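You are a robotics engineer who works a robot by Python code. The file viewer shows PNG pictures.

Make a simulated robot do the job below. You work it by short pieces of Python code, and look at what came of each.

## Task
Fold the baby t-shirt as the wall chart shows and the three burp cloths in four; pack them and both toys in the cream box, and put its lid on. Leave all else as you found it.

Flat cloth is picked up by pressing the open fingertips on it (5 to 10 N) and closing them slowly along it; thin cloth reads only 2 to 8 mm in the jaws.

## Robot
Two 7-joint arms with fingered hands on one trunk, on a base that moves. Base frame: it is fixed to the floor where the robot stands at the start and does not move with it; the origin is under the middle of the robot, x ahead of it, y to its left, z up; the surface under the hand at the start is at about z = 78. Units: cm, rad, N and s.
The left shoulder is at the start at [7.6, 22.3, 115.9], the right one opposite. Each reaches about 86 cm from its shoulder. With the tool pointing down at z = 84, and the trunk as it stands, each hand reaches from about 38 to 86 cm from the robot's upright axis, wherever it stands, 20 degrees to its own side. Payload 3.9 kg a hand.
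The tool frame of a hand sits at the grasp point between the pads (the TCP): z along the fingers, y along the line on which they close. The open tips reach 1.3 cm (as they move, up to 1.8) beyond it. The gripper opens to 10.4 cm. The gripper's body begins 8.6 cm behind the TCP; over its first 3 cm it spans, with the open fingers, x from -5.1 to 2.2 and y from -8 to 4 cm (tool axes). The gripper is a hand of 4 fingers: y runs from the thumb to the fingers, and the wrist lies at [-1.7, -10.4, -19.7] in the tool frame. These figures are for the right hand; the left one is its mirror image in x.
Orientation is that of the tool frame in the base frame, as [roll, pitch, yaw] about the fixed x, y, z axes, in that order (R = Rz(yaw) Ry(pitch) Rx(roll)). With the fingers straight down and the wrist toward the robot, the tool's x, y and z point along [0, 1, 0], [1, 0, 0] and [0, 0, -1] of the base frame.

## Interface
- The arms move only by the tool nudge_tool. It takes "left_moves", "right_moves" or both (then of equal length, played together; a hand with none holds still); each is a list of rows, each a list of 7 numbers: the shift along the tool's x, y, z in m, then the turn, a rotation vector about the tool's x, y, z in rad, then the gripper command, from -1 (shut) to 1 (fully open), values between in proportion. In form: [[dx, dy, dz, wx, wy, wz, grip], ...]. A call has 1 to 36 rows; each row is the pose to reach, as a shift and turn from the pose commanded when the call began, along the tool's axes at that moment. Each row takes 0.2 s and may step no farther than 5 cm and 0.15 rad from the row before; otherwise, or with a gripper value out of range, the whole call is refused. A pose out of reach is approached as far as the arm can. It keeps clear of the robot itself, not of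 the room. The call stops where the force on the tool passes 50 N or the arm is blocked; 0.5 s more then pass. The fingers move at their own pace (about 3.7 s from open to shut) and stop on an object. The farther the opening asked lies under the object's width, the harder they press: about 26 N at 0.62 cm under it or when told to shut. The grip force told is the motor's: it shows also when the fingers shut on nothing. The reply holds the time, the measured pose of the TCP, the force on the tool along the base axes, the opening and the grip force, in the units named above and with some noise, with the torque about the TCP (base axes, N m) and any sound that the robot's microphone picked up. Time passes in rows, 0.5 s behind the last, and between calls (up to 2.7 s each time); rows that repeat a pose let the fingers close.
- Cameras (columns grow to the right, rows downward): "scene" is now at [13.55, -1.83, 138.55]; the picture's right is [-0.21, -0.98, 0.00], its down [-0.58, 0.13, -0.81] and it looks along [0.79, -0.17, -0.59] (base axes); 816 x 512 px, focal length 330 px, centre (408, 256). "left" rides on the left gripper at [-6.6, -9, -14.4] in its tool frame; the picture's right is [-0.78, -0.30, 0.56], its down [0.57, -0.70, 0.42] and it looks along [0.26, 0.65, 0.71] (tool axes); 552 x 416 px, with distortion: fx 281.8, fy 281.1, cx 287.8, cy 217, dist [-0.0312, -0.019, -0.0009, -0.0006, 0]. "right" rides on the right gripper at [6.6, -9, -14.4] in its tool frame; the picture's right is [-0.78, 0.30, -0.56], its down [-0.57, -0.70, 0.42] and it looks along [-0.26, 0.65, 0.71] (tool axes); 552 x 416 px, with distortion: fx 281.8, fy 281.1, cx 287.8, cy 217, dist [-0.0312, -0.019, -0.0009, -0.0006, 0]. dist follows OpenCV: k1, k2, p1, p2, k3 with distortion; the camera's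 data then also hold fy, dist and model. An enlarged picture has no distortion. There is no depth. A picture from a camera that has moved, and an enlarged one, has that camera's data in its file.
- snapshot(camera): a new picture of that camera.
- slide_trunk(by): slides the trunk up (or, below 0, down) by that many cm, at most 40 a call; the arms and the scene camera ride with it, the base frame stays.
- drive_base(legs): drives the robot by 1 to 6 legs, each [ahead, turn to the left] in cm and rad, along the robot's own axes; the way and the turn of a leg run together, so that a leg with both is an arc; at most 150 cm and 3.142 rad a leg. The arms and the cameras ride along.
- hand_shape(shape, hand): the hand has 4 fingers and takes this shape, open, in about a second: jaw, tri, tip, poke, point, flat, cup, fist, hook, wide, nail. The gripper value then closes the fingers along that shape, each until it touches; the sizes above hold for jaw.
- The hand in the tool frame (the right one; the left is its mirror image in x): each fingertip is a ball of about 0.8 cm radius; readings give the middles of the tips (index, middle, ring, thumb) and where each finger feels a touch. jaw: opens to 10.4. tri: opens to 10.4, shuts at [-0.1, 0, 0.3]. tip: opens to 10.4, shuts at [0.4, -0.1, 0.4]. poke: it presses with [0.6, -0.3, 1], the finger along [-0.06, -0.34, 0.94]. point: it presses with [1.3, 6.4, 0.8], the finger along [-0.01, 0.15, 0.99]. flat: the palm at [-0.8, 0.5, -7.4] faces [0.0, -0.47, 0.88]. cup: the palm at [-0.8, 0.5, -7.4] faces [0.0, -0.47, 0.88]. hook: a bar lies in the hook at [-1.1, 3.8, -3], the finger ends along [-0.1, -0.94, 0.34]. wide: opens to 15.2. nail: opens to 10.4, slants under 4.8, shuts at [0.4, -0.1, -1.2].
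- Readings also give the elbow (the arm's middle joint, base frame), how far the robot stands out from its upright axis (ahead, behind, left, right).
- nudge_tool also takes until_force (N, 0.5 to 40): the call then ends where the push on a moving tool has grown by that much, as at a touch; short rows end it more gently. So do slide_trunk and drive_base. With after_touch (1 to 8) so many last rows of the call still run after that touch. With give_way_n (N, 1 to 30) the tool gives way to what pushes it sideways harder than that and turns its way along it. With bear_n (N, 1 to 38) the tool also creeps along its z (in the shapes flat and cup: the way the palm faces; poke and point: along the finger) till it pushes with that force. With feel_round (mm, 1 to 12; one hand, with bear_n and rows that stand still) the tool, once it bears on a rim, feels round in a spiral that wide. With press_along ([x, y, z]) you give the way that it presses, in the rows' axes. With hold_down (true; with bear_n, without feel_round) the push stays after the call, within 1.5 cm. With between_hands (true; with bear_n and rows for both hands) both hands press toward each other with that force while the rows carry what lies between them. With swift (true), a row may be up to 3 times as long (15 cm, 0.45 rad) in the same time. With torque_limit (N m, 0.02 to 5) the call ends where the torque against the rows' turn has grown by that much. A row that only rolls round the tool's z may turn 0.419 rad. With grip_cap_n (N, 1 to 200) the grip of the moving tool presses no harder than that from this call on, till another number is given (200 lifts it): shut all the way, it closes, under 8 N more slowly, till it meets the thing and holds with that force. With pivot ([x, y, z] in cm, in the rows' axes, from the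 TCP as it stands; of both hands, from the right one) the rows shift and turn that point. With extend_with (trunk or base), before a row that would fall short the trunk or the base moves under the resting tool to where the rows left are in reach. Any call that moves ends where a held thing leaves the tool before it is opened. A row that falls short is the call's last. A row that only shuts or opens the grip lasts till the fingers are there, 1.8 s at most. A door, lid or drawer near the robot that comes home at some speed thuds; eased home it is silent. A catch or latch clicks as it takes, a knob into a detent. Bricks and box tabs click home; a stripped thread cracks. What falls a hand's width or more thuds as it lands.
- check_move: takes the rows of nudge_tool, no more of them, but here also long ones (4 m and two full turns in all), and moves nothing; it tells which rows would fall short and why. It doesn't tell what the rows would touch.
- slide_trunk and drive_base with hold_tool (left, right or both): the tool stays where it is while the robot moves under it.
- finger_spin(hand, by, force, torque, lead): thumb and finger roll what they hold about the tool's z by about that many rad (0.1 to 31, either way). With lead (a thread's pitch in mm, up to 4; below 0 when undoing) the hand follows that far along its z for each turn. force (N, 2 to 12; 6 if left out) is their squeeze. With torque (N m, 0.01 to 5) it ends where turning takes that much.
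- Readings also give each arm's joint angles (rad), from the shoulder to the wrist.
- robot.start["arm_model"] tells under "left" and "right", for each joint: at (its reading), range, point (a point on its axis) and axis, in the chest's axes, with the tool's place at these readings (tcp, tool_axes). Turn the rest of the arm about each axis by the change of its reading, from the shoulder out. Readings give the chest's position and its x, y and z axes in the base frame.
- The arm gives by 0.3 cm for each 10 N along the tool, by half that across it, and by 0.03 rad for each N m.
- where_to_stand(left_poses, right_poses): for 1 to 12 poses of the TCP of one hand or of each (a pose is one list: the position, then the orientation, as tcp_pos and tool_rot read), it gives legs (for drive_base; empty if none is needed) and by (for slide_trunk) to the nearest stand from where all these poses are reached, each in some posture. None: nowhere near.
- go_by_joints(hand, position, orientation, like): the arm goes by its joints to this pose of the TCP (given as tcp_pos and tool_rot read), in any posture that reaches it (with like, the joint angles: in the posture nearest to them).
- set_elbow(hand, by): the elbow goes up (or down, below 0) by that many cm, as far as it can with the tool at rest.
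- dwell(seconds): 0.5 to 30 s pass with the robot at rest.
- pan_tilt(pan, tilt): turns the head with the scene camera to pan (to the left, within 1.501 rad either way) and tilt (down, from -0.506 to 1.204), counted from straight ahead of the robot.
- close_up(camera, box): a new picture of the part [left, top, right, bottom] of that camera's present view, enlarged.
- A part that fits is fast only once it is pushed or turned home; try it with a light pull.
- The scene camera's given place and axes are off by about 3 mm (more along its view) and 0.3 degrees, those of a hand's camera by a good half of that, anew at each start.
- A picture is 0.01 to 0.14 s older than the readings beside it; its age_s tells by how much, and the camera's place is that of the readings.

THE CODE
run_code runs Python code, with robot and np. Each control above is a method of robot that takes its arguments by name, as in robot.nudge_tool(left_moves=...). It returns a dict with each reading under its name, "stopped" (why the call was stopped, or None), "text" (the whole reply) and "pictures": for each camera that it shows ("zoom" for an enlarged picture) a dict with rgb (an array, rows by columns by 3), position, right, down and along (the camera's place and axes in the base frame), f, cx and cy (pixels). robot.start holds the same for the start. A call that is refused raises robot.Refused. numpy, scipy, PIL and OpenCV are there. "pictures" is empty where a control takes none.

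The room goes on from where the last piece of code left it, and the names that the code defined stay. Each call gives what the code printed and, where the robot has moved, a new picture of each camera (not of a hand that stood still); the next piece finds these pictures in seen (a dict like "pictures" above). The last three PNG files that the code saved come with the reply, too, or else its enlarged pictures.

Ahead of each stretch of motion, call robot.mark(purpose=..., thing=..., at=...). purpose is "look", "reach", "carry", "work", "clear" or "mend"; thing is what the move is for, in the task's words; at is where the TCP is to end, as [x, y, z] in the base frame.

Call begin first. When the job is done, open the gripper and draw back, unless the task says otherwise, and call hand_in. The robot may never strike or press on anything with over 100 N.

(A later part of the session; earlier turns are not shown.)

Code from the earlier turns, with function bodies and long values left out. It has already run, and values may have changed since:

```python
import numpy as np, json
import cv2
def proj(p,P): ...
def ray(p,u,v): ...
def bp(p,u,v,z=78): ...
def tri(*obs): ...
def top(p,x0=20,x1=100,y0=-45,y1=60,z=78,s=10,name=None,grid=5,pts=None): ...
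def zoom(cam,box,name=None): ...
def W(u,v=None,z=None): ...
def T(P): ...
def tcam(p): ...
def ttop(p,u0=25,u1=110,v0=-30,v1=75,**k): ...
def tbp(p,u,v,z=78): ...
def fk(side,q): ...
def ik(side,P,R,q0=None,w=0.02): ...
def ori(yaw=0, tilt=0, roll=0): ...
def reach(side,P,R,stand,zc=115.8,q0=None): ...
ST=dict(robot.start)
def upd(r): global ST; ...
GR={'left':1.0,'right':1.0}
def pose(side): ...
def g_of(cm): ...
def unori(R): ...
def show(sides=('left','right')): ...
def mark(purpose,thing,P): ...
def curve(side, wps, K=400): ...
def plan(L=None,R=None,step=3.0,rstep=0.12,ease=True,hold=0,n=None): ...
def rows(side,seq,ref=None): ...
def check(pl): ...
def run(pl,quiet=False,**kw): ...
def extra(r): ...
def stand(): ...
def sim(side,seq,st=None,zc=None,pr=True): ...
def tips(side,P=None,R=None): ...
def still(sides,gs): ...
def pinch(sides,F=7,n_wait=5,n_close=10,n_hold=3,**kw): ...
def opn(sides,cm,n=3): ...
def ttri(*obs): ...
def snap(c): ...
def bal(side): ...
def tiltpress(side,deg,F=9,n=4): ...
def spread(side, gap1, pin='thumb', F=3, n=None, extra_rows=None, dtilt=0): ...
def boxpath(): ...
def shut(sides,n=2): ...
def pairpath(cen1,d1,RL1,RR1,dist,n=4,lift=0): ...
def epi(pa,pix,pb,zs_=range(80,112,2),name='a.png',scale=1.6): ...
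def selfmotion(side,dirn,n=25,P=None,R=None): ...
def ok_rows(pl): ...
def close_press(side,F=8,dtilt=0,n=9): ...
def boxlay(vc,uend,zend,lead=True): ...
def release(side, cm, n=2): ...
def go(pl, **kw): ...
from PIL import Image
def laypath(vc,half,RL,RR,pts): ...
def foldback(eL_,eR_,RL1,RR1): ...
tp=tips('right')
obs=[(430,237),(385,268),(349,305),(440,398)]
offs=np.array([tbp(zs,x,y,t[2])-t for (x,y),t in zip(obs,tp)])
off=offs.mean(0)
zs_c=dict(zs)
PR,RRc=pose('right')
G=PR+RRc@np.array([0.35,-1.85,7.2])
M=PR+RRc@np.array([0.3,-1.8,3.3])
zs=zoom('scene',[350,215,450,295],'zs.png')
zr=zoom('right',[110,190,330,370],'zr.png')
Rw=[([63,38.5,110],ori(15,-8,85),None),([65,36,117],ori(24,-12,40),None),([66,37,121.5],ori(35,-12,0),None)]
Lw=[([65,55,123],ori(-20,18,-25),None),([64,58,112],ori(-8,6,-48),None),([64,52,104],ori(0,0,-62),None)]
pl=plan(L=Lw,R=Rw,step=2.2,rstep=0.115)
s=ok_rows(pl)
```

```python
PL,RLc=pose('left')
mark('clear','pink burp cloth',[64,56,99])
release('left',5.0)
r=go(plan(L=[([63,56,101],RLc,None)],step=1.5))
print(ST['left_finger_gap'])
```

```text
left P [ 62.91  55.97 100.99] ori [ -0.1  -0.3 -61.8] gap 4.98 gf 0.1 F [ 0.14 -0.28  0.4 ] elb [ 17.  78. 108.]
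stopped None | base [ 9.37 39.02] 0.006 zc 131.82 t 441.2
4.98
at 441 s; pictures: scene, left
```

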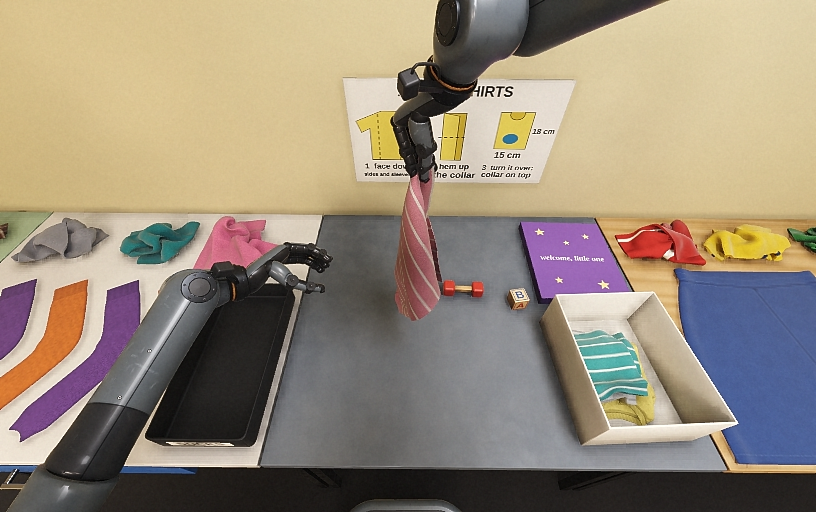

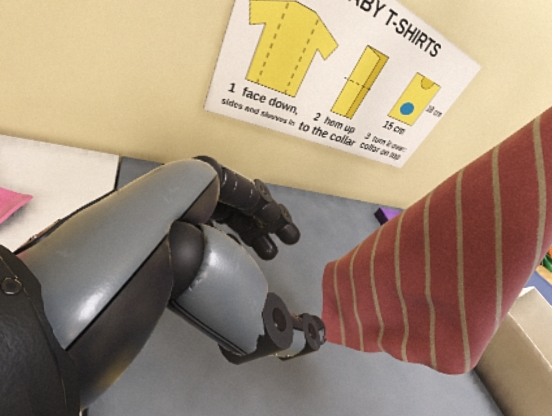

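```python
zs=zoom('scene',[340,165,500,335],'zs.png');zl=zoom('left',[280,100,552,416],'zl.png');zr=zoom('right',[100,180,400,416],'zr.png')
```

```text
at 446 s; pictures: zs.png, zl.png, zr.png
```

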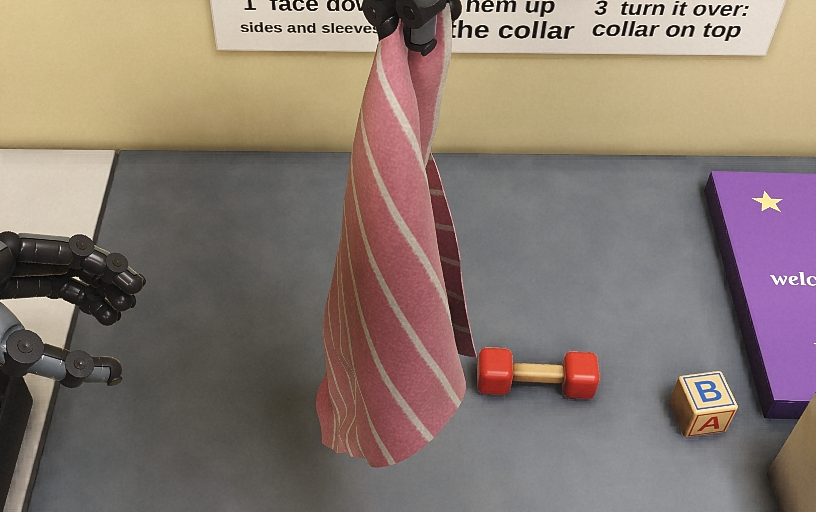

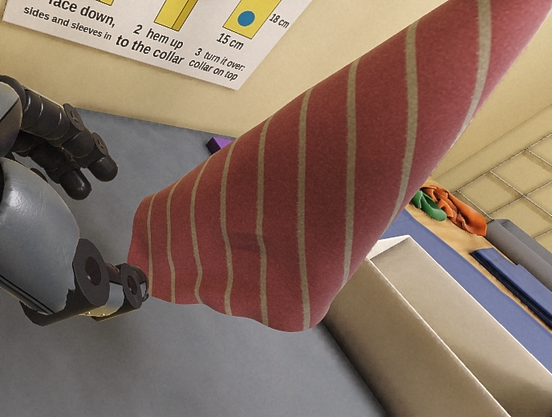

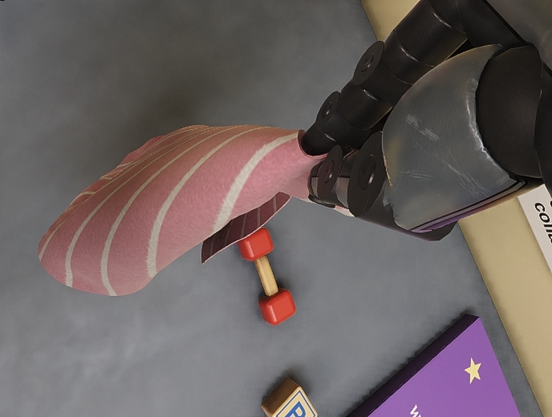

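```python
zs2=zoom('scene',[415,225,455,295],'zs2.png');zr2=zoom('right',[195,275,275,340],'zr2.png')
print(ttri((zs,474,356),(zr,202,263)),tbp(zs,458,352,90),tbp(zr,203,243,90), tcam(zr)['position'])
PR,RRc=pose('right')
for z in (88,89,90,91,92): X=tbp(zs,474,356,z);print(X.round(1),np.linalg.norm(X-PR-[1,0.4,0]).round(1))
print(ST['right_joint angles'],ST.get("right joints allow a turn about the tool's z of"))
for yaw,t,ro in [(110,0,-30),(130,0,-30),(150,-10,-30),(110,0,-45),(160,-15,0)]:
    pl=plan(R=[([66,37,122],ori((35+yaw)/2,(t-12)/2,ro/2),None),([64,35,123],ori(yaw,t,ro),None)]);print(yaw,t,ro,ok_rows(pl)[:200])
```

```text
(array([64.55, 31.65, 96.02]), array([0.29, 0.29])) [69.34 32.43 90.  ] [66.34 31.8  90.  ] [ 57.5318693   39.04134751 137.5       ]
[70.4 30.9 88. ] 34.3
[69.7 31.1 89. ] 33.2
[69.  31.2 90. ] 32.2
[68.2 31.3 91. ] 31.1
[67.5 31.4 92. ] 30.1
[2.475, 0.726, -2.56, 1.616, -0.319, 0.609, 2.918] None
110 0 -30 every row is in reach
130 0 -30 every row is in reach
150 -10 -30 every row is in reach
110 0 -45 every row is in reach
160 -15 0 every row is in reach
at 446 s; pictures: scene, zs2.png, zr2.png
```

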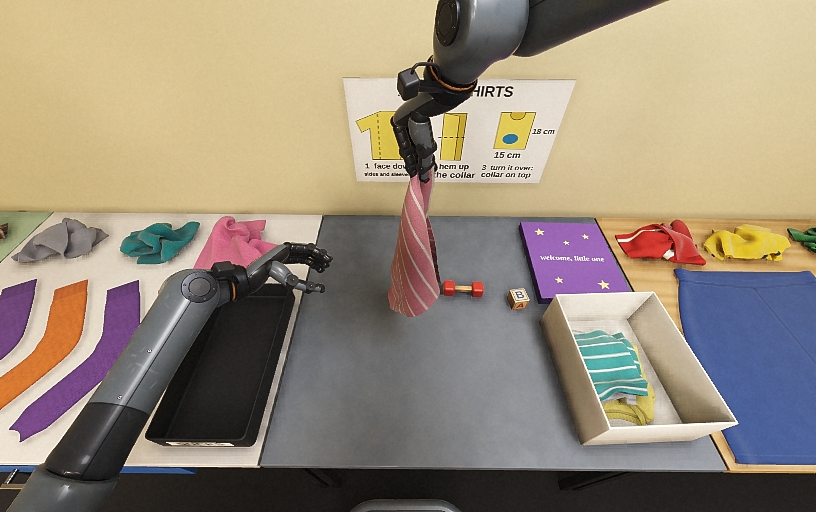

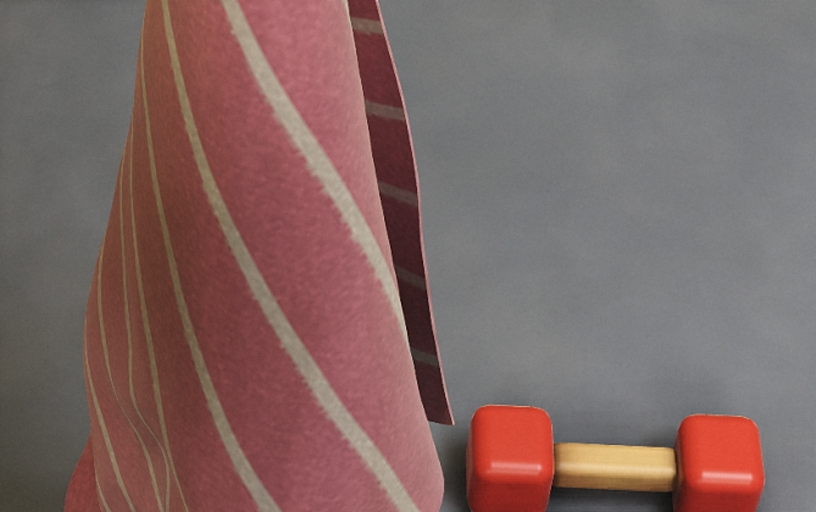

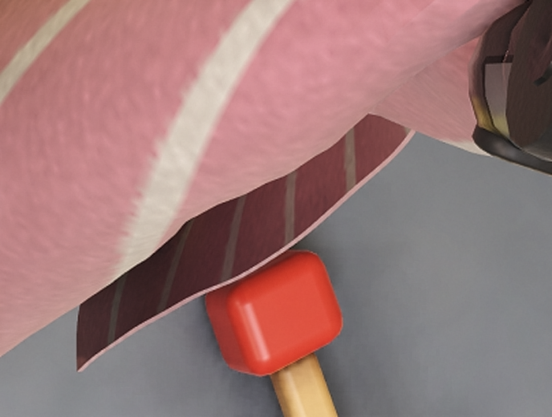

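```python
pl=plan(R=[([65,37,122.5],ori(85,-8,-18),None),([63,37,123.5],ori(138,-3,-35),None)],L=[([64,57,98],ori(-8,0,-64),None),([66,56,95],ori(-15,0,-68),None)],step=1.5,rstep=0.085)
s=ok_rows(pl);print(len(pl['right']),s)
if s.startswith('every'):
    mark('work','pink burp cloth',[63,37,123.5])
    r=run(pl);print(ST['right_joint angles'],ST['left_joint angles'])
```

```text
26 every row is in reach
left P [66.11 55.97 95.03] ori [-14.7   0.2 -67.9] gap 4.98 gf 0.1 F [-0.05 -0.31  0.6 ] elb [ 26.  75. 108.]
right P [ 63.05  37.01 123.5 ] ori [138.1  -2.9 -34.9] gap 0.0 gf 25.9 F [-0.15 -0.33  0.4 ] elb [ 39.  -1. 144.]
stopped None | base [ 9.37 39.02] 0.006 zc 131.82 t 452.1
[1.78, 1.175, -1.756, 1.651, -0.398, 0.995, 0.895] [0.232, 0.517, -0.08, 1.4, 1.747, -1.127, -0.054]
at 452 s; pictures: scene, right, left
```

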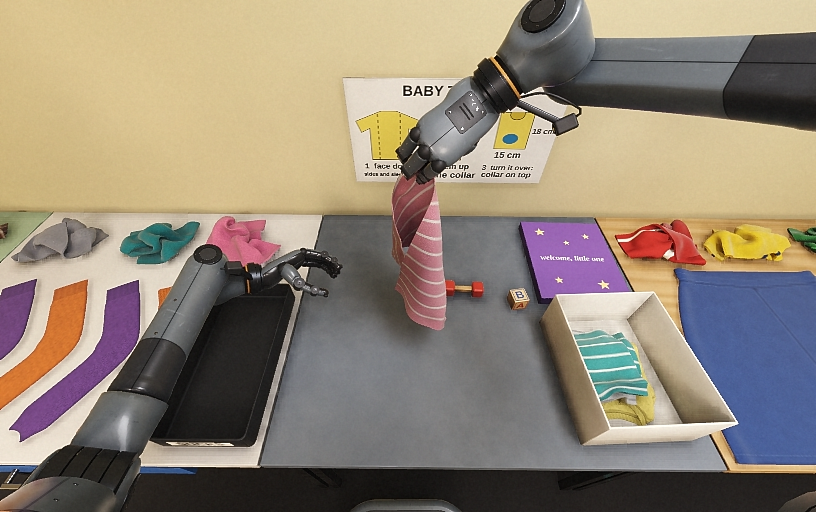

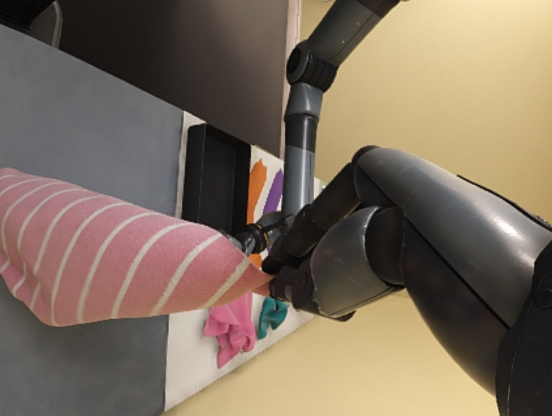

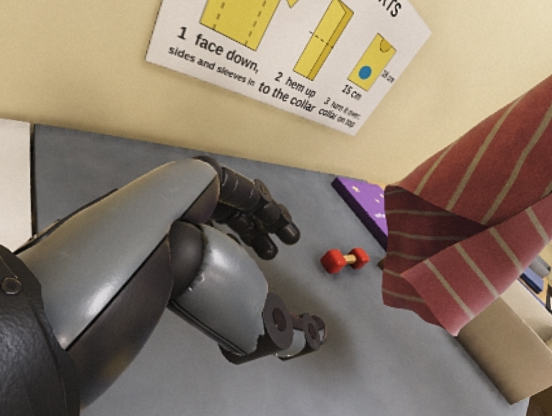

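```python
zs=zoom('scene',[350,165,490,345],'zs.png');zl=zoom('left',[340,140,552,360],'zl.png')
```

```text
at 453 s; pictures: zs.png, zl.png
```

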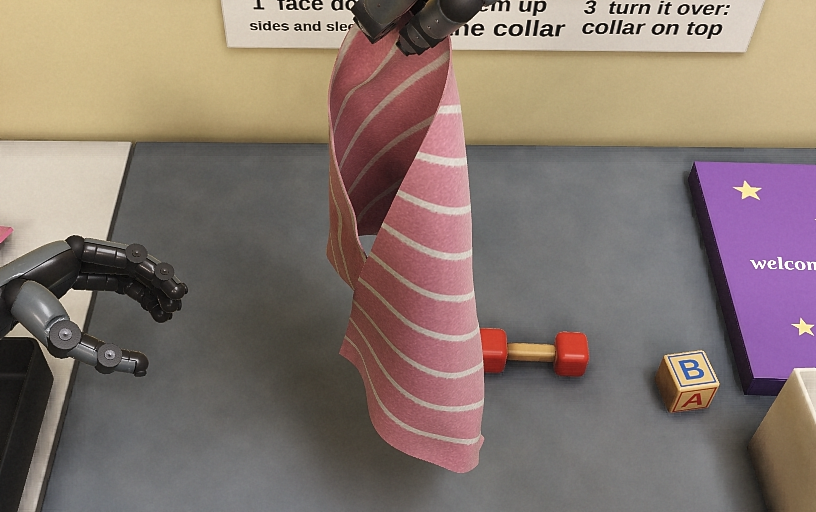

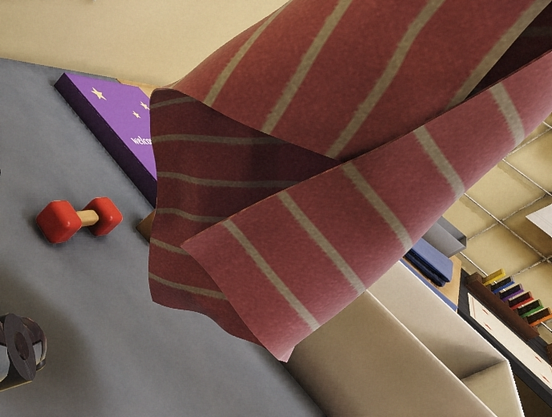

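```python
o={}
for n,a,b in [('B',(339,353),(180,246)),('s1',(346,338),(223,220)),('s2',(350,319),(281,193)),('s3',(354,301),(346,163)),('s4',(360,280),(418,128))]:
    X,e=ttri((zs,*a),(zl,*b));o[n]=X;print(n,X.round(2),e.round(2))
epi(zl,[(215,285),(250,325),(287,362)],zs,range(84,96,1),name='a.png',scale=1.3)
zs2=zoom('scene',[385,260,450,335],'zs2.png')
```

```text
B [63.79 41.83 94.62] [0.09 0.09]
s1 [63.47 41.23 97.09] [0.01 0.01]
s2 [ 62.86  40.87 100.07] [0.07 0.07]
s3 [ 62.19  40.53 102.95] [0.05 0.05]
s4 [ 61.63  40.08 105.82] [0.07 0.07]
at 453 s; pictures: a.png, zs2.png
```

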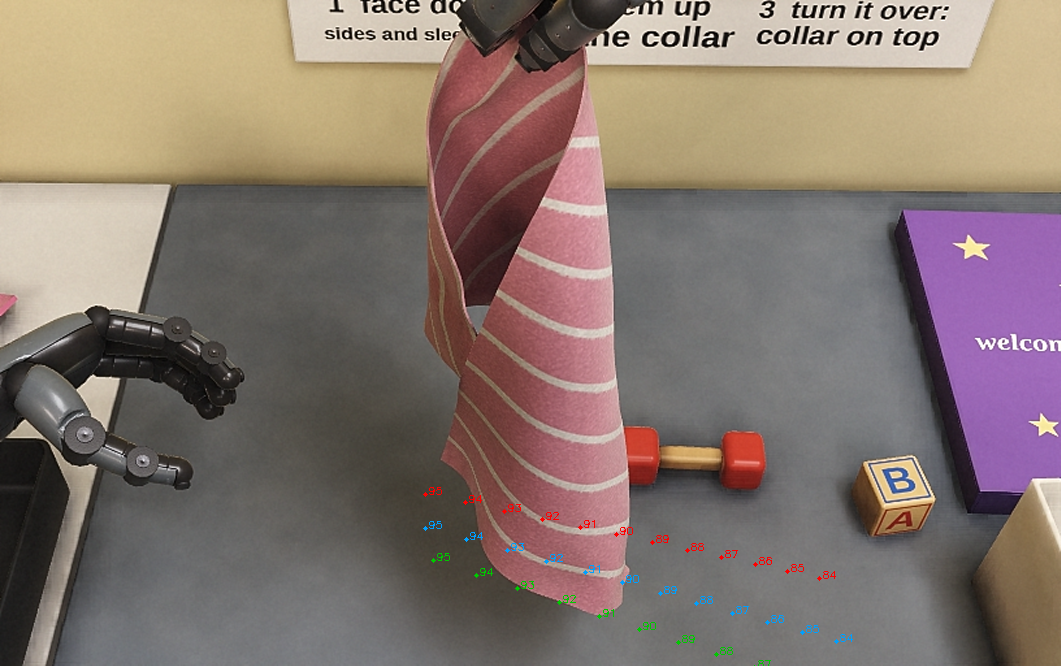

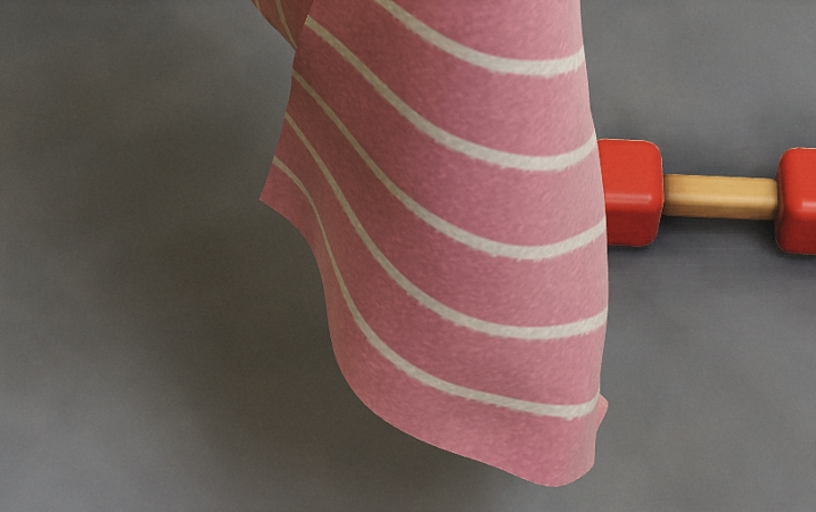

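```python
print(tbp(zl,215,285,93.8).round(1),tbp(zl,250,325,93.4).round(1))
print('C',ttri((zs,356,291),(zl,340,160)),ttri((zs,328,255),(zl,205,103)))
RL=ori(-34,0,-76);G=o['B']+2.0*np.array([-0.13,-0.23,0.96])+1.0*RL[:,2];print(G)
pl2=plan(L=[(G-4.0*RL[:,2],RL,g_of(4.2)),(G+RL[:,2],RL,None)],step=1.8,rstep=0.1);s=ok_rows(pl2);print(s)
pl=plan(L=[(G-4.0*RL[:,2],RL,g_of(4.2))],step=1.8,rstep=0.1)
if s.startswith('every'):
    mark('reach','pink burp cloth',G);r=run(pl)
```

```text
[61.3 39.9 93.8] [58.8 38.9 93.4]
C (array([ 62.66,  40.4 , 103.04]), array([0.32, 0.32])) (array([ 68.13,  42.57, 101.01]), array([0.02, 0.02]))
[62.98741752 40.56558839 96.2980781 ]
every row is in reach
left P [65.11 43.77 97.36] ori [-34.   -0.  -76.4] gap 4.26 gf 0.0 F [ 0.05 -0.3   0.4 ] elb [ 33.  69. 109.]
stopped None | base [ 9.37 39.02] 0.006 zc 131.82 t 455.6
at 456 s; pictures: scene, left
```

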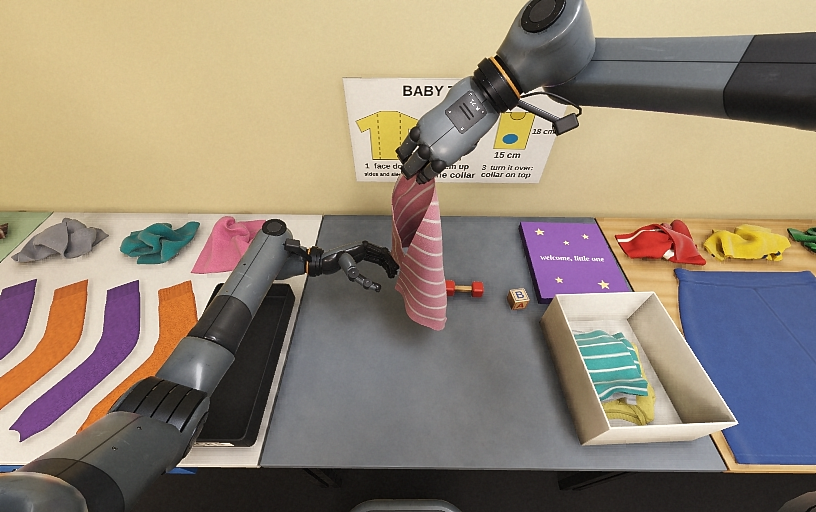

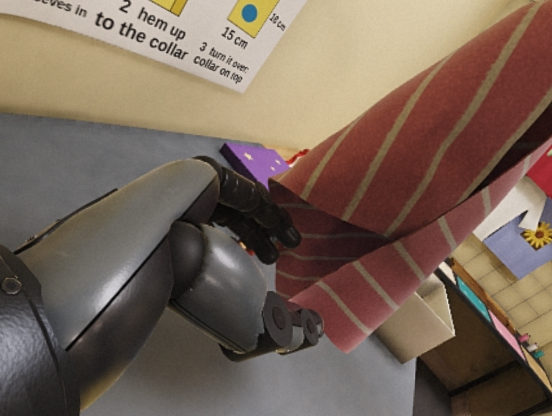

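```python
zs=zoom('scene',[345,240,435,315],'zs.png');zl=zoom('left',[230,190,430,380],'zl.png')
tp=tips('left');print(tp.round(1));print([proj(tcam(zs),t).round(0) for t in tp])
```

```text
[[67.1 41.6 98.1]
 [67.5 42.  96.1]
 [67.9 42.7 94.2]
 [62.5 45.2 97.3]]
[array([455., 187.]), array([445., 216.]), array([425., 243.]), array([333., 320.])]
at 456 s; pictures: zs.png, zl.png
```

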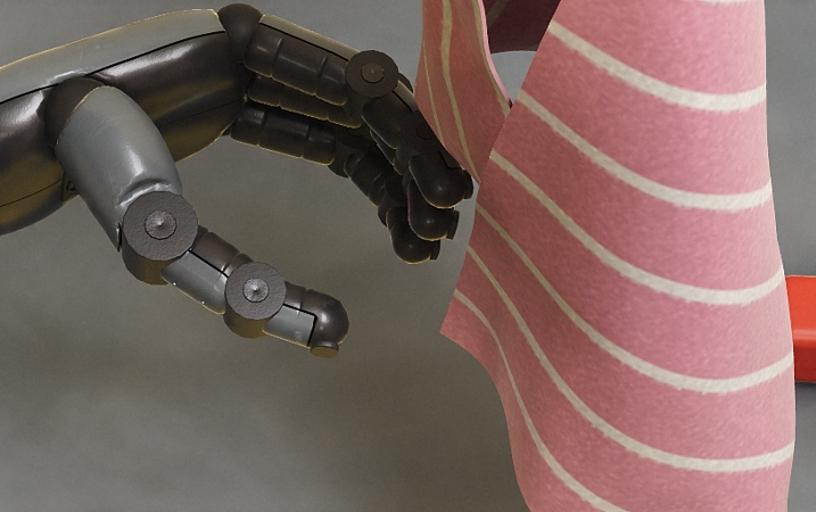

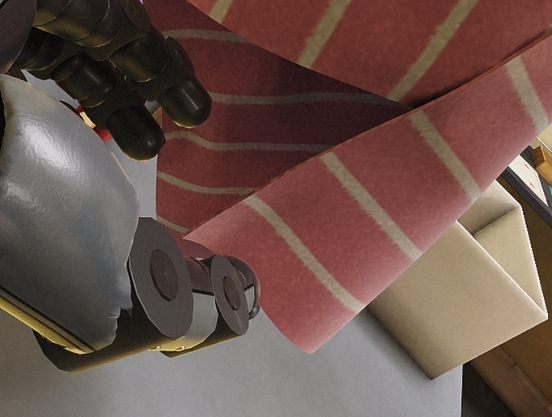

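```python
obs=[(441,183),(432,214),(412,241),(322,318)]
offs=np.array([tbp(zs,x,y,t[2])-t for (x,y),t in zip(obs,tp)]);off=offs.mean(0);print(off.round(2))
zs_c=dict(zs);zs_c['position']=np.array(zs['position'])-W(off)
PL,RLc=pose('left')
for n,a,b in [('B',(441,332),(180,240)),('s1',(456,291),(249,199)),('s2',(468,249),(326,157)),('s3',(478,207),(415,113))]:
    X,e=ttri((zs_c,*a),(zl,*b));print(n,X.round(2),e.round(2),'tool',(RLc.T@(X-PL)).round(2))
```

```text
[0.1 0.4 0. ]
B [63.94 41.68 94.41] [0.12 0.12] tool [2.3  0.2  3.02]
s1 [63.48 41.12 97.19] [0.12 0.12] tool [-0.57  0.13  3.07]
s2 [ 62.92  40.67 100.02] [0.11 0.11] tool [-3.48 -0.08  3.07]
s3 [ 62.23  40.3  102.9 ] [0.08 0.08] tool [-6.44 -0.45  3.06]
at 456 s; pictures: none, as the robot has not moved
```

```python
G=PL+RLc@np.array([0.3,0.0,4.1])
mark('reach','pink burp cloth',G)
pl=plan(L=[(G,RLc,g_of(3.2))],step=1.0,ease=False,n=4)
pl['left']+=[(G,RLc,-1.0)]*7
run(pl)
zs=zoom('scene',[345,240,435,315],'zs.png');zl=zoom('left',[230,190,430,380],'zl.png')
print(ST['right_joint angles'],ST['left_joint angles'])
```

```text
left P [62.93 40.62 96.02] ori [-34.   -0.1 -76.4] gap 0.0 gf 26.1 F [-0.49 -0.08  0.9 ] elb [ 31.  68. 108.]
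stopped None | base [ 9.37 39.02] 0.006 zc 131.81 t 459.7
[1.782, 1.175, -1.758, 1.651, -0.398, 0.995, 0.895] [0.414, 0.312, -0.248, 1.248, 1.772, -1.271, -0.079]
at 461 s; pictures: scene, left, zs.png, zl.png
```

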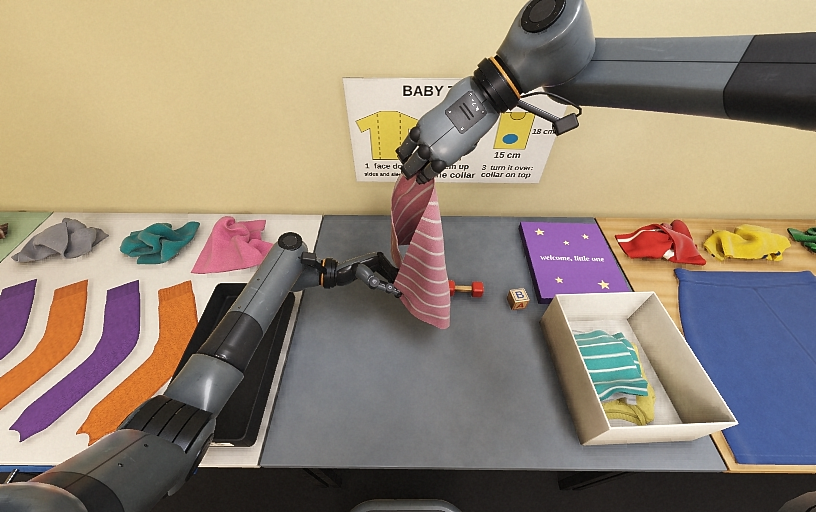

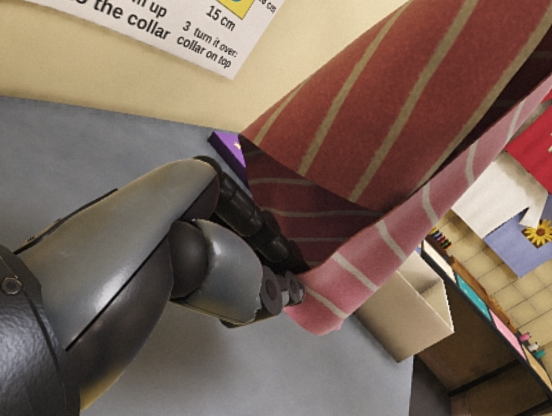

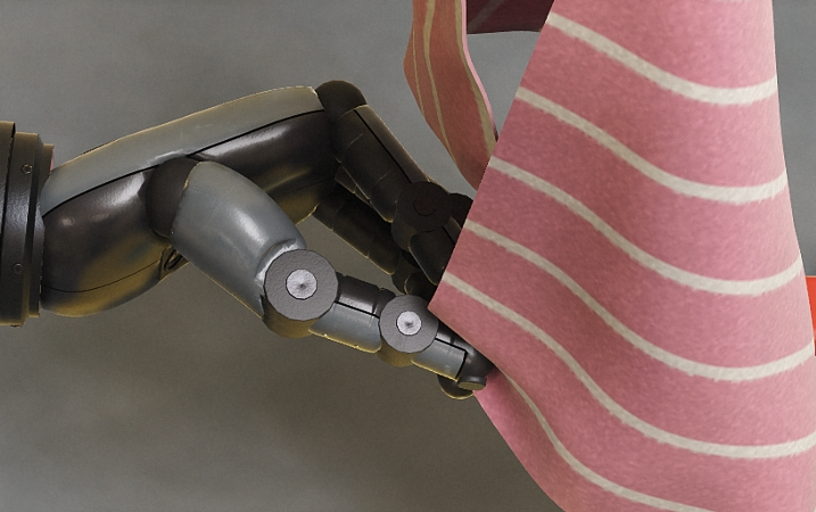

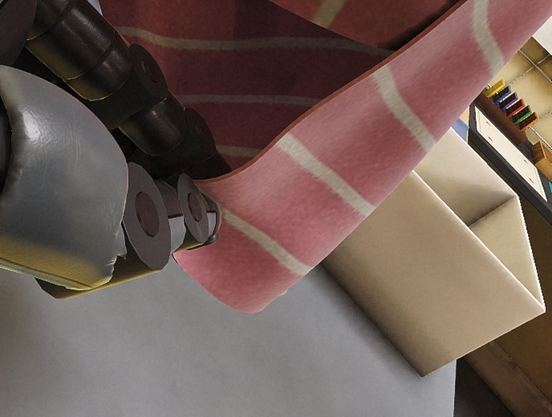

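```python
Rw=[([61.5,34.5,119],ori(82,3,-16),None),([56,31.5,108],ori(20,8,4),None)]
Lw=[([62,52.5,99.5],ori(-22,3,-54),None),([56,61,108],ori(-12,8,-15),None)]
pts=[(54.5,104.5),(54,101.5),(57.5,98.8),(63,96),(69,92.5),(73,89.5)]
L2,R2=laypath(46.3,15.1,ori(-12,8,-15),ori(20,8,4),pts)
print(ok_rows(plan(L=Lw+L2,R=Rw+R2,step=2.5)))
pl=plan(L=Lw,R=Rw,step=2.0,rstep=0.105);s=ok_rows(pl);print(len(pl['left']),s)
print([round(float(np.linalg.norm(a[0]-b[0])),1) for a,b in zip(pl['left'],pl['right'])])
if s.startswith('every'):
    mark('work','pink burp cloth',[56,61,108])
    r=run(pl);print(ST['right_joint angles'],ST['left_joint angles'])
    zs=zoom('scene',[265,255,475,385],'zs.png')
```

```text
every row is in reach
23 every row is in reach
[27.7, 27.6, 27.5, 27.3, 27.1, 27.0, 26.8, 26.7, 26.6, 26.6, 26.5, 26.5, 26.5, 26.5, 26.6, 26.7, 26.8, 27.1, 27.5, 28.0, 28.6, 29.2, 29.5]
left P [ 55.94  61.04 108.  ] ori [-12.3   8.3 -14.9] gap 0.0 gf 26.2 F [-0.04 -0.41  0.  ] elb [ 14.  84. 113.]
right P [ 55.94  31.44 107.96] ori [20.1  8.1  4.3] gap 0.0 gf 26.1 F [0.3  0.65 0.2 ] elb [ 20.  16. 103.]
stopped None | base [ 9.37 39.02] 0.006 zc 131.78 t 468.1
[0.021, 0.038, -0.049, 2.332, -2.847, 1.587, 3.005] [-0.192, 0.888, -0.028, 2.478, 0.808, -1.124, 0.538]
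at 469 s; pictures: scene, right, left, zs.png
```

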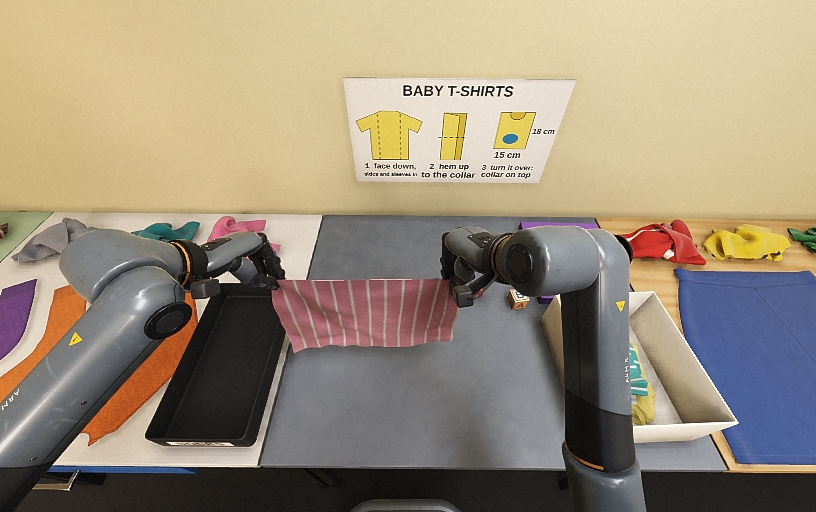

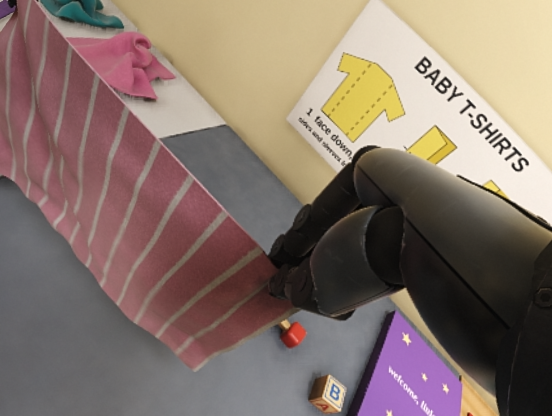

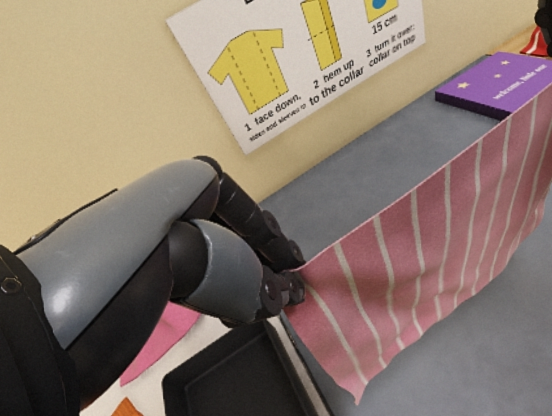

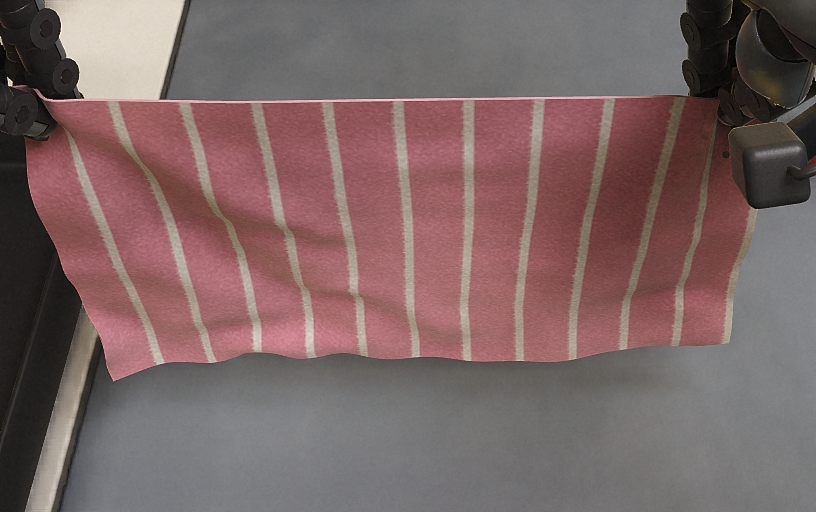

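```python
zs=zoom('scene',[265,255,475,385],'zs.png');pr=snap('right');pl_=snap('left')
Image.fromarray(cv2.resize(pr['rgb'],None,fx=1.5,fy=1.5,interpolation=cv2.INTER_CUBIC)).save('r.png')
Image.fromarray(cv2.resize(pl_['rgb'],None,fx=1.5,fy=1.5,interpolation=cv2.INTER_CUBIC)).save('l.png')
for RRx,RRe in [(ori(20,8,4),ori(22,22,4)),(ori(30,8,0),ori(30,22,0))]:
    L2,R2=laypath(46.3,14.7,ori(-12,8,-15),RRx,pts)
    L3=[([68,61,88.8],ori(-12,12,-15),None),([58.5,61,80.3],ori(-12,22,-15),None),([54,61,86],ori(-12,22,-15),None)];R3=[([68,31.6,88.8],RRx,None),([58.5,31.6,80.3],RRe,None),([54,31.6,86],RRe,None)]
    print(ok_rows(plan(L=L2,R=R2,step=1.6))[:200]);print(ok_rows(plan(L=L2+L3,R=R2+R3,step=2.0))[:300])
```

```text
every row is in reach
every row is in reach
every row is in reach
every row is in reach
at 469 s; pictures: scene, zs.png, r.png, l.png
```

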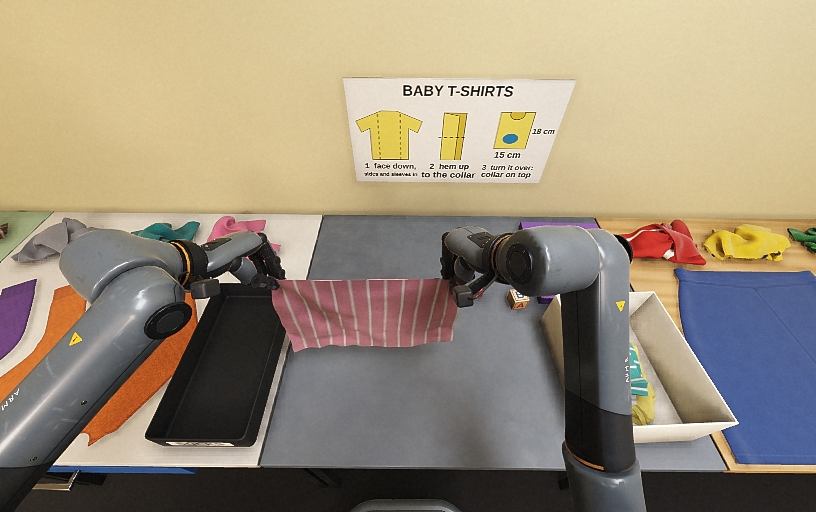

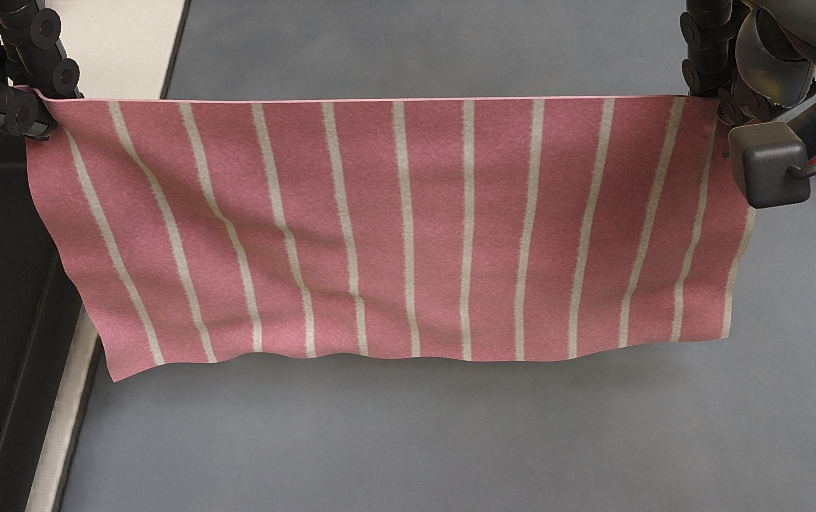

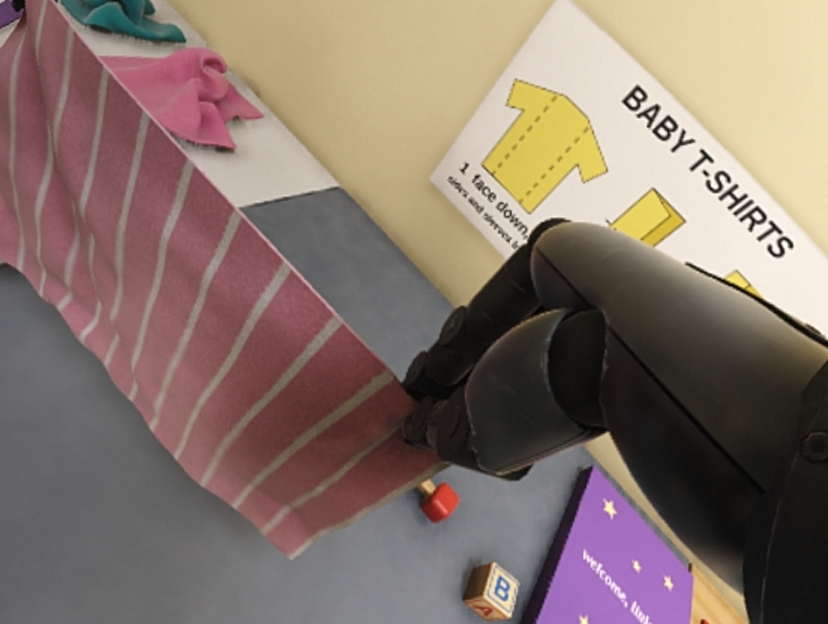

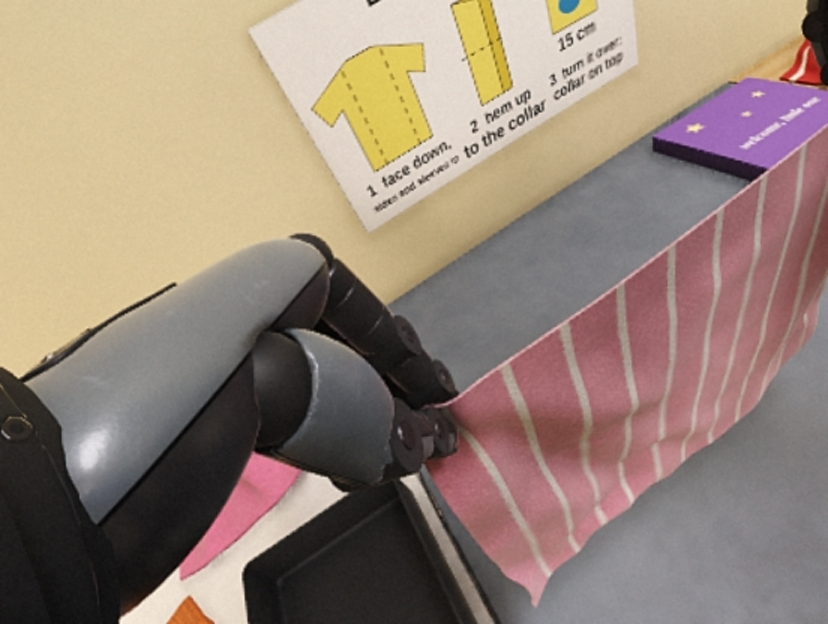

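```python
b1=ttri((zs,114,381),(pl_,535/1.5,606/1.5));b2=ttri((zs,728,338),(pr,292/1.5,558/1.5));print(b1,b2)
dz=float(np.clip(84.6-(b1[0][2]+b2[0][2])/2,-2,2));print(dz)
pts2=[(u,z+dz*k) for (u,z),k in zip(pts,[1,1,1,1,0.8,0.5])]
L2,R2=laypath(46.5,14.7,ori(-12,8,-15),ori(26,8,2),pts2)
pl=plan(L=L2,R=R2,step=1.6);s=ok_rows(pl);print(s)
mark('work','pink burp cloth',[73,31.8,89.5])
if s.startswith('every'):
    r=run(pl);print(ST['right_joint angles'])
    zs=zoom('scene',[270,230,500,400],'zs.png')
```

```text
(array([53.26, 63.27, 86.56]), array([0.11, 0.11])) (array([55.26, 29.51, 87.6 ]), array([0.17, 0.17]))
-2.0
every row is in reach
left P [73.   61.16 88.5 ] ori [-11.8   8.1 -15.1] gap 0.0 gf 25.7 F [-0.15 -0.33  0.2 ] elb [ 27.  76. 109.]
right P [73.03 31.8  88.59] ori [26.   8.   1.8] gap 0.0 gf 26.0 F [-0.49 -0.08 -0.1 ] elb [ 30.  13. 106.]
stopped None | base [ 9.37 39.02] 0.006 zc 131.83 t 474.3
[0.349, 0.19, -0.138, 1.311, -2.621, 0.876, 2.786]
at 475 s; pictures: scene, right, left, zs.png
```

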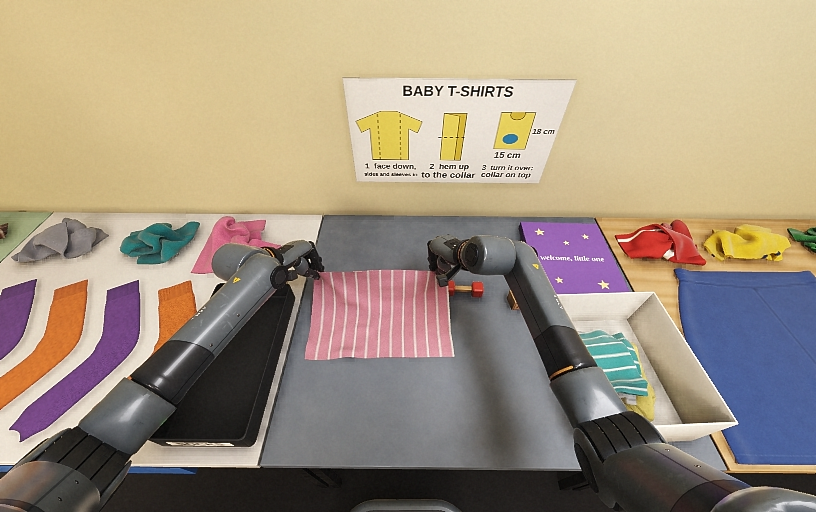

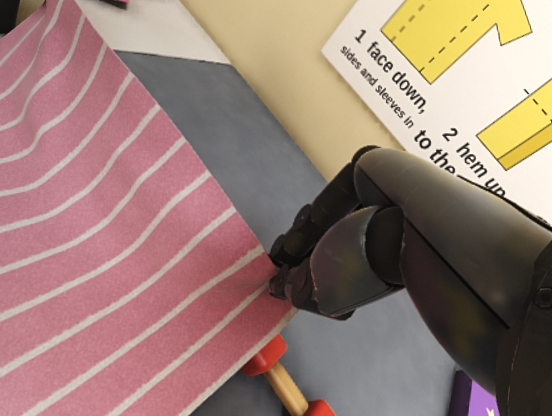

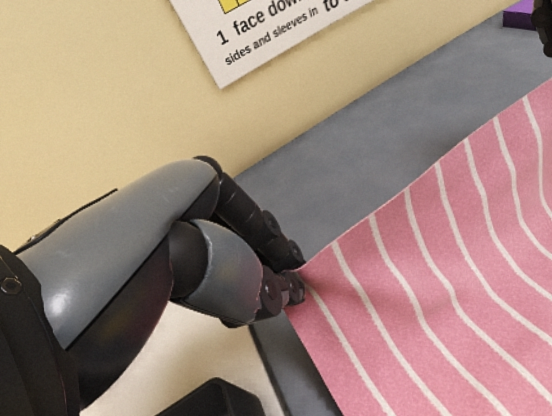

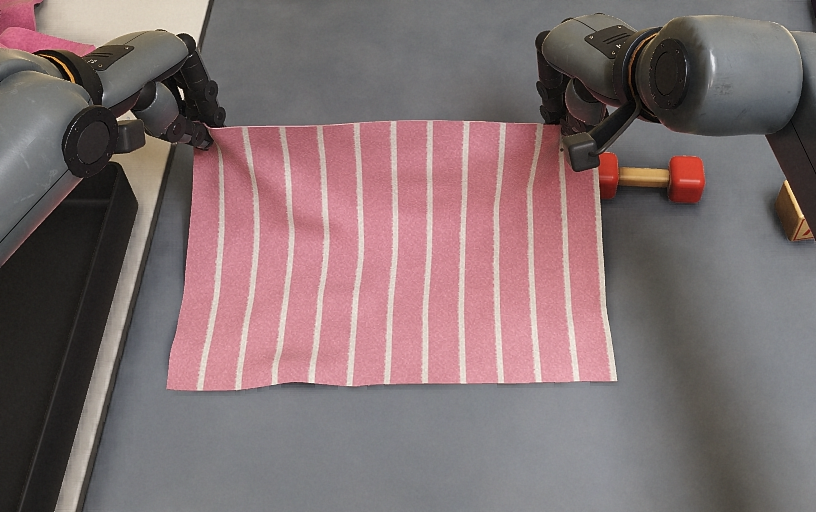

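```python
cL=tbp(zs,167,389,78.3);cR=tbp(zs,617,381,78.3);print(cL.round(2),cR.round(2),np.linalg.norm(cL-cR))
tp=tips('right');print([proj(tcam(zs),t).round(0) for t in tp])
pr=snap('right');X=tbp(zs,605,300,78.3);print(X,proj(tcam(pr),X))
eL_=np.array([cL[0]+2.15,cL[1]-2.45,80.3]);eR_=np.array([cR[0]+2.8-0.8,eL_[1]-29.4,80.3]);print(eL_,eR_)
Lw,Rw=foldback(eL_,eR_,ori(-12,22,-15),ori(24,22,2))
pl=plan(L=Lw,R=Rw,step=1.5);s=ok_rows(pl);print(len(pl['left']),s)
mark('work','pink burp cloth',eR_)
if s.startswith('every'):
    r=run(pl);print(ST['right_joint angles'])
    zs=zoom('scene',[270,260,500,400],'zs.png')
```

```text
[55.31 63.46 78.3 ] [56.07 28.16 78.3 ] 35.30818035526611
[array([559., 135.]), array([575., 126.]), array([598., 120.]), array([574., 136.])]
[63.17 28.53 78.3 ] [134.22397942 457.56167143]
[57.46 61.01 80.3 ] [58.07 31.61 80.3 ]
15 every row is in reach
left P [57.46 61.1  80.31] ori [-12.2  21.7 -14.8] gap 0.0 gf 26.2 F [ 0.16 -0.38  0.3 ] elb [ 11.  77. 108.]
right P [58.05 31.61 80.31] ori [24.1 21.9  1.9] gap 0.0 gf 25.7 F [-0.14  0.28  0.7 ] elb [ 13.  10. 104.]
stopped None | base [ 9.37 39.02] 0.006 zc 131.81 t 478.4
[-0.215, 0.251, -0.304, 1.553, -2.339, 0.318, 2.475]
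at 478 s; pictures: scene, right, left, zs.png
```

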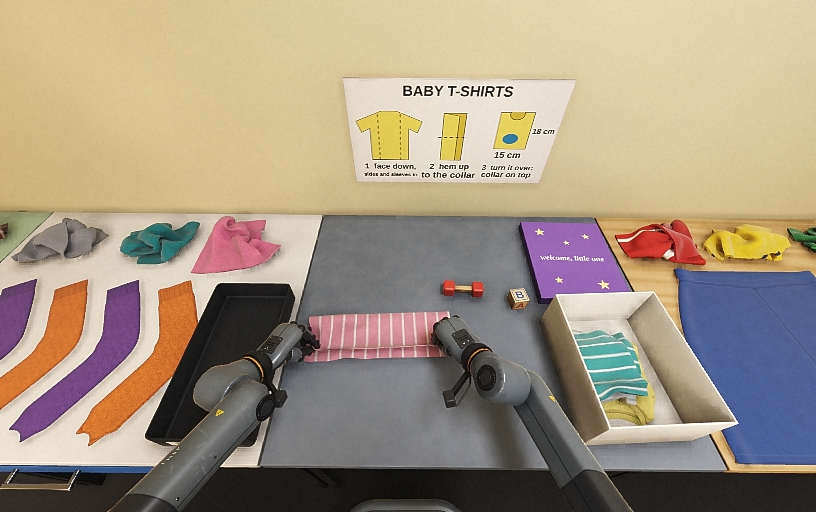

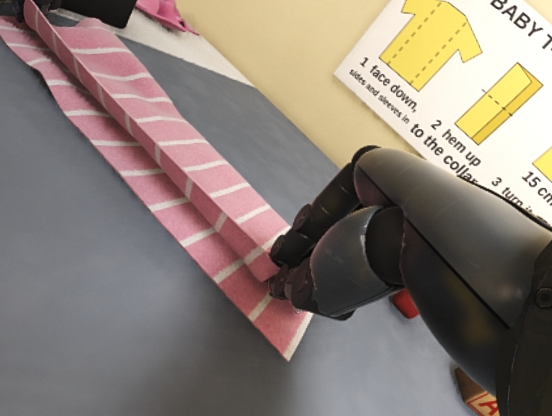

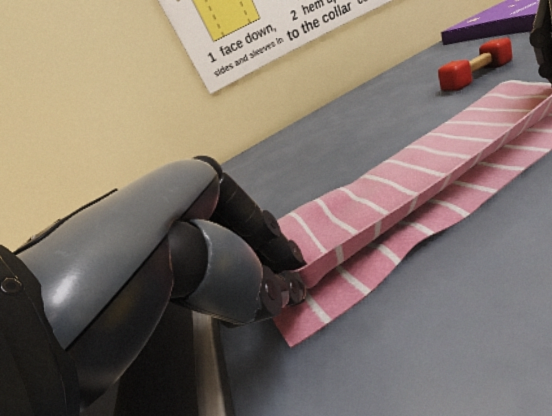

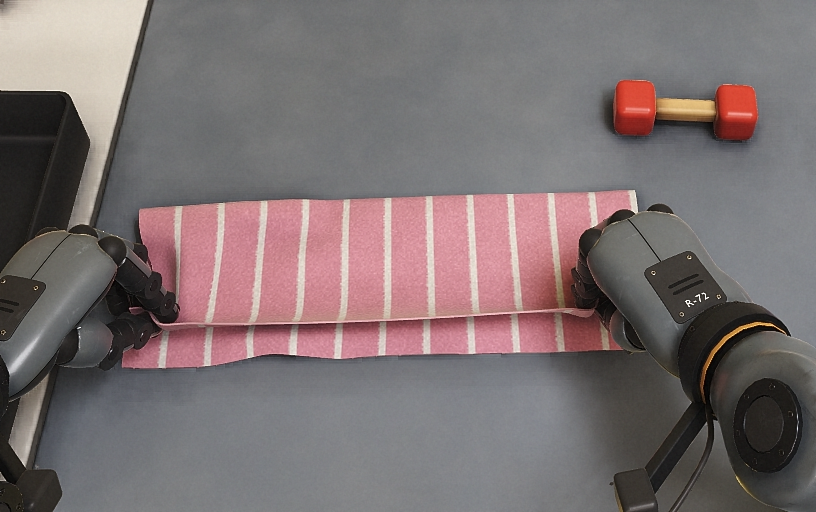

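```python
PL,RLc=pose('left');PR,RRc=pose('right')
mark('clear','pink burp cloth',PR+[-4,0,7])
r=upd(robot.nudge_tool(**still(['left','right'],[g_of(2.4)])));GR['left']=GR['right']=g_of(2.4)
Lw=[(PL+[-1.8,0,1.0],RLc,None),(PL+[-4,0,4],RLc,None),([53.5,61,91],ori(-5,15,-15),None),([56,62,99],ori(0,10,-15),None)]
Rw=[(PR+[-1.8,0,1.0],RRc,None),(PR+[-4,0,4],RRc,None),([56,35,89],ori(52,12,0),g_of(3.5)),([60,42,89],ori(91,1,0),g_of(4.6))]
pl=plan(L=Lw,R=Rw,step=2.0);s=ok_rows(pl);print(len(pl['left']),s)
r=go(pl)
zs=zoom('scene',[290,280,470,380],'zs.png')
print(ST['right_joint angles'])
```

```text
16 every row is in reach
left P [55.93 61.99 99.02] ori [  0.   10.4 -14.9] gap 2.49 gf 0.0 F [-0.15 -0.33  0.1 ] elb [  9.  75. 107.]
right P [60.02 41.98 89.  ] ori [91.1  0.9 -0.1] gap 4.48 gf 0.0 F [0.08 0.11 0.1 ] elb [ 34.  12. 108.]
stopped None | base [ 9.37 39.02] 0.006 zc 131.82 t 483.5
[0.503, 0.276, -0.501, 1.23, -2.053, 1.264, 1.943]
at 484 s; pictures: scene, right, left, zs.png
```

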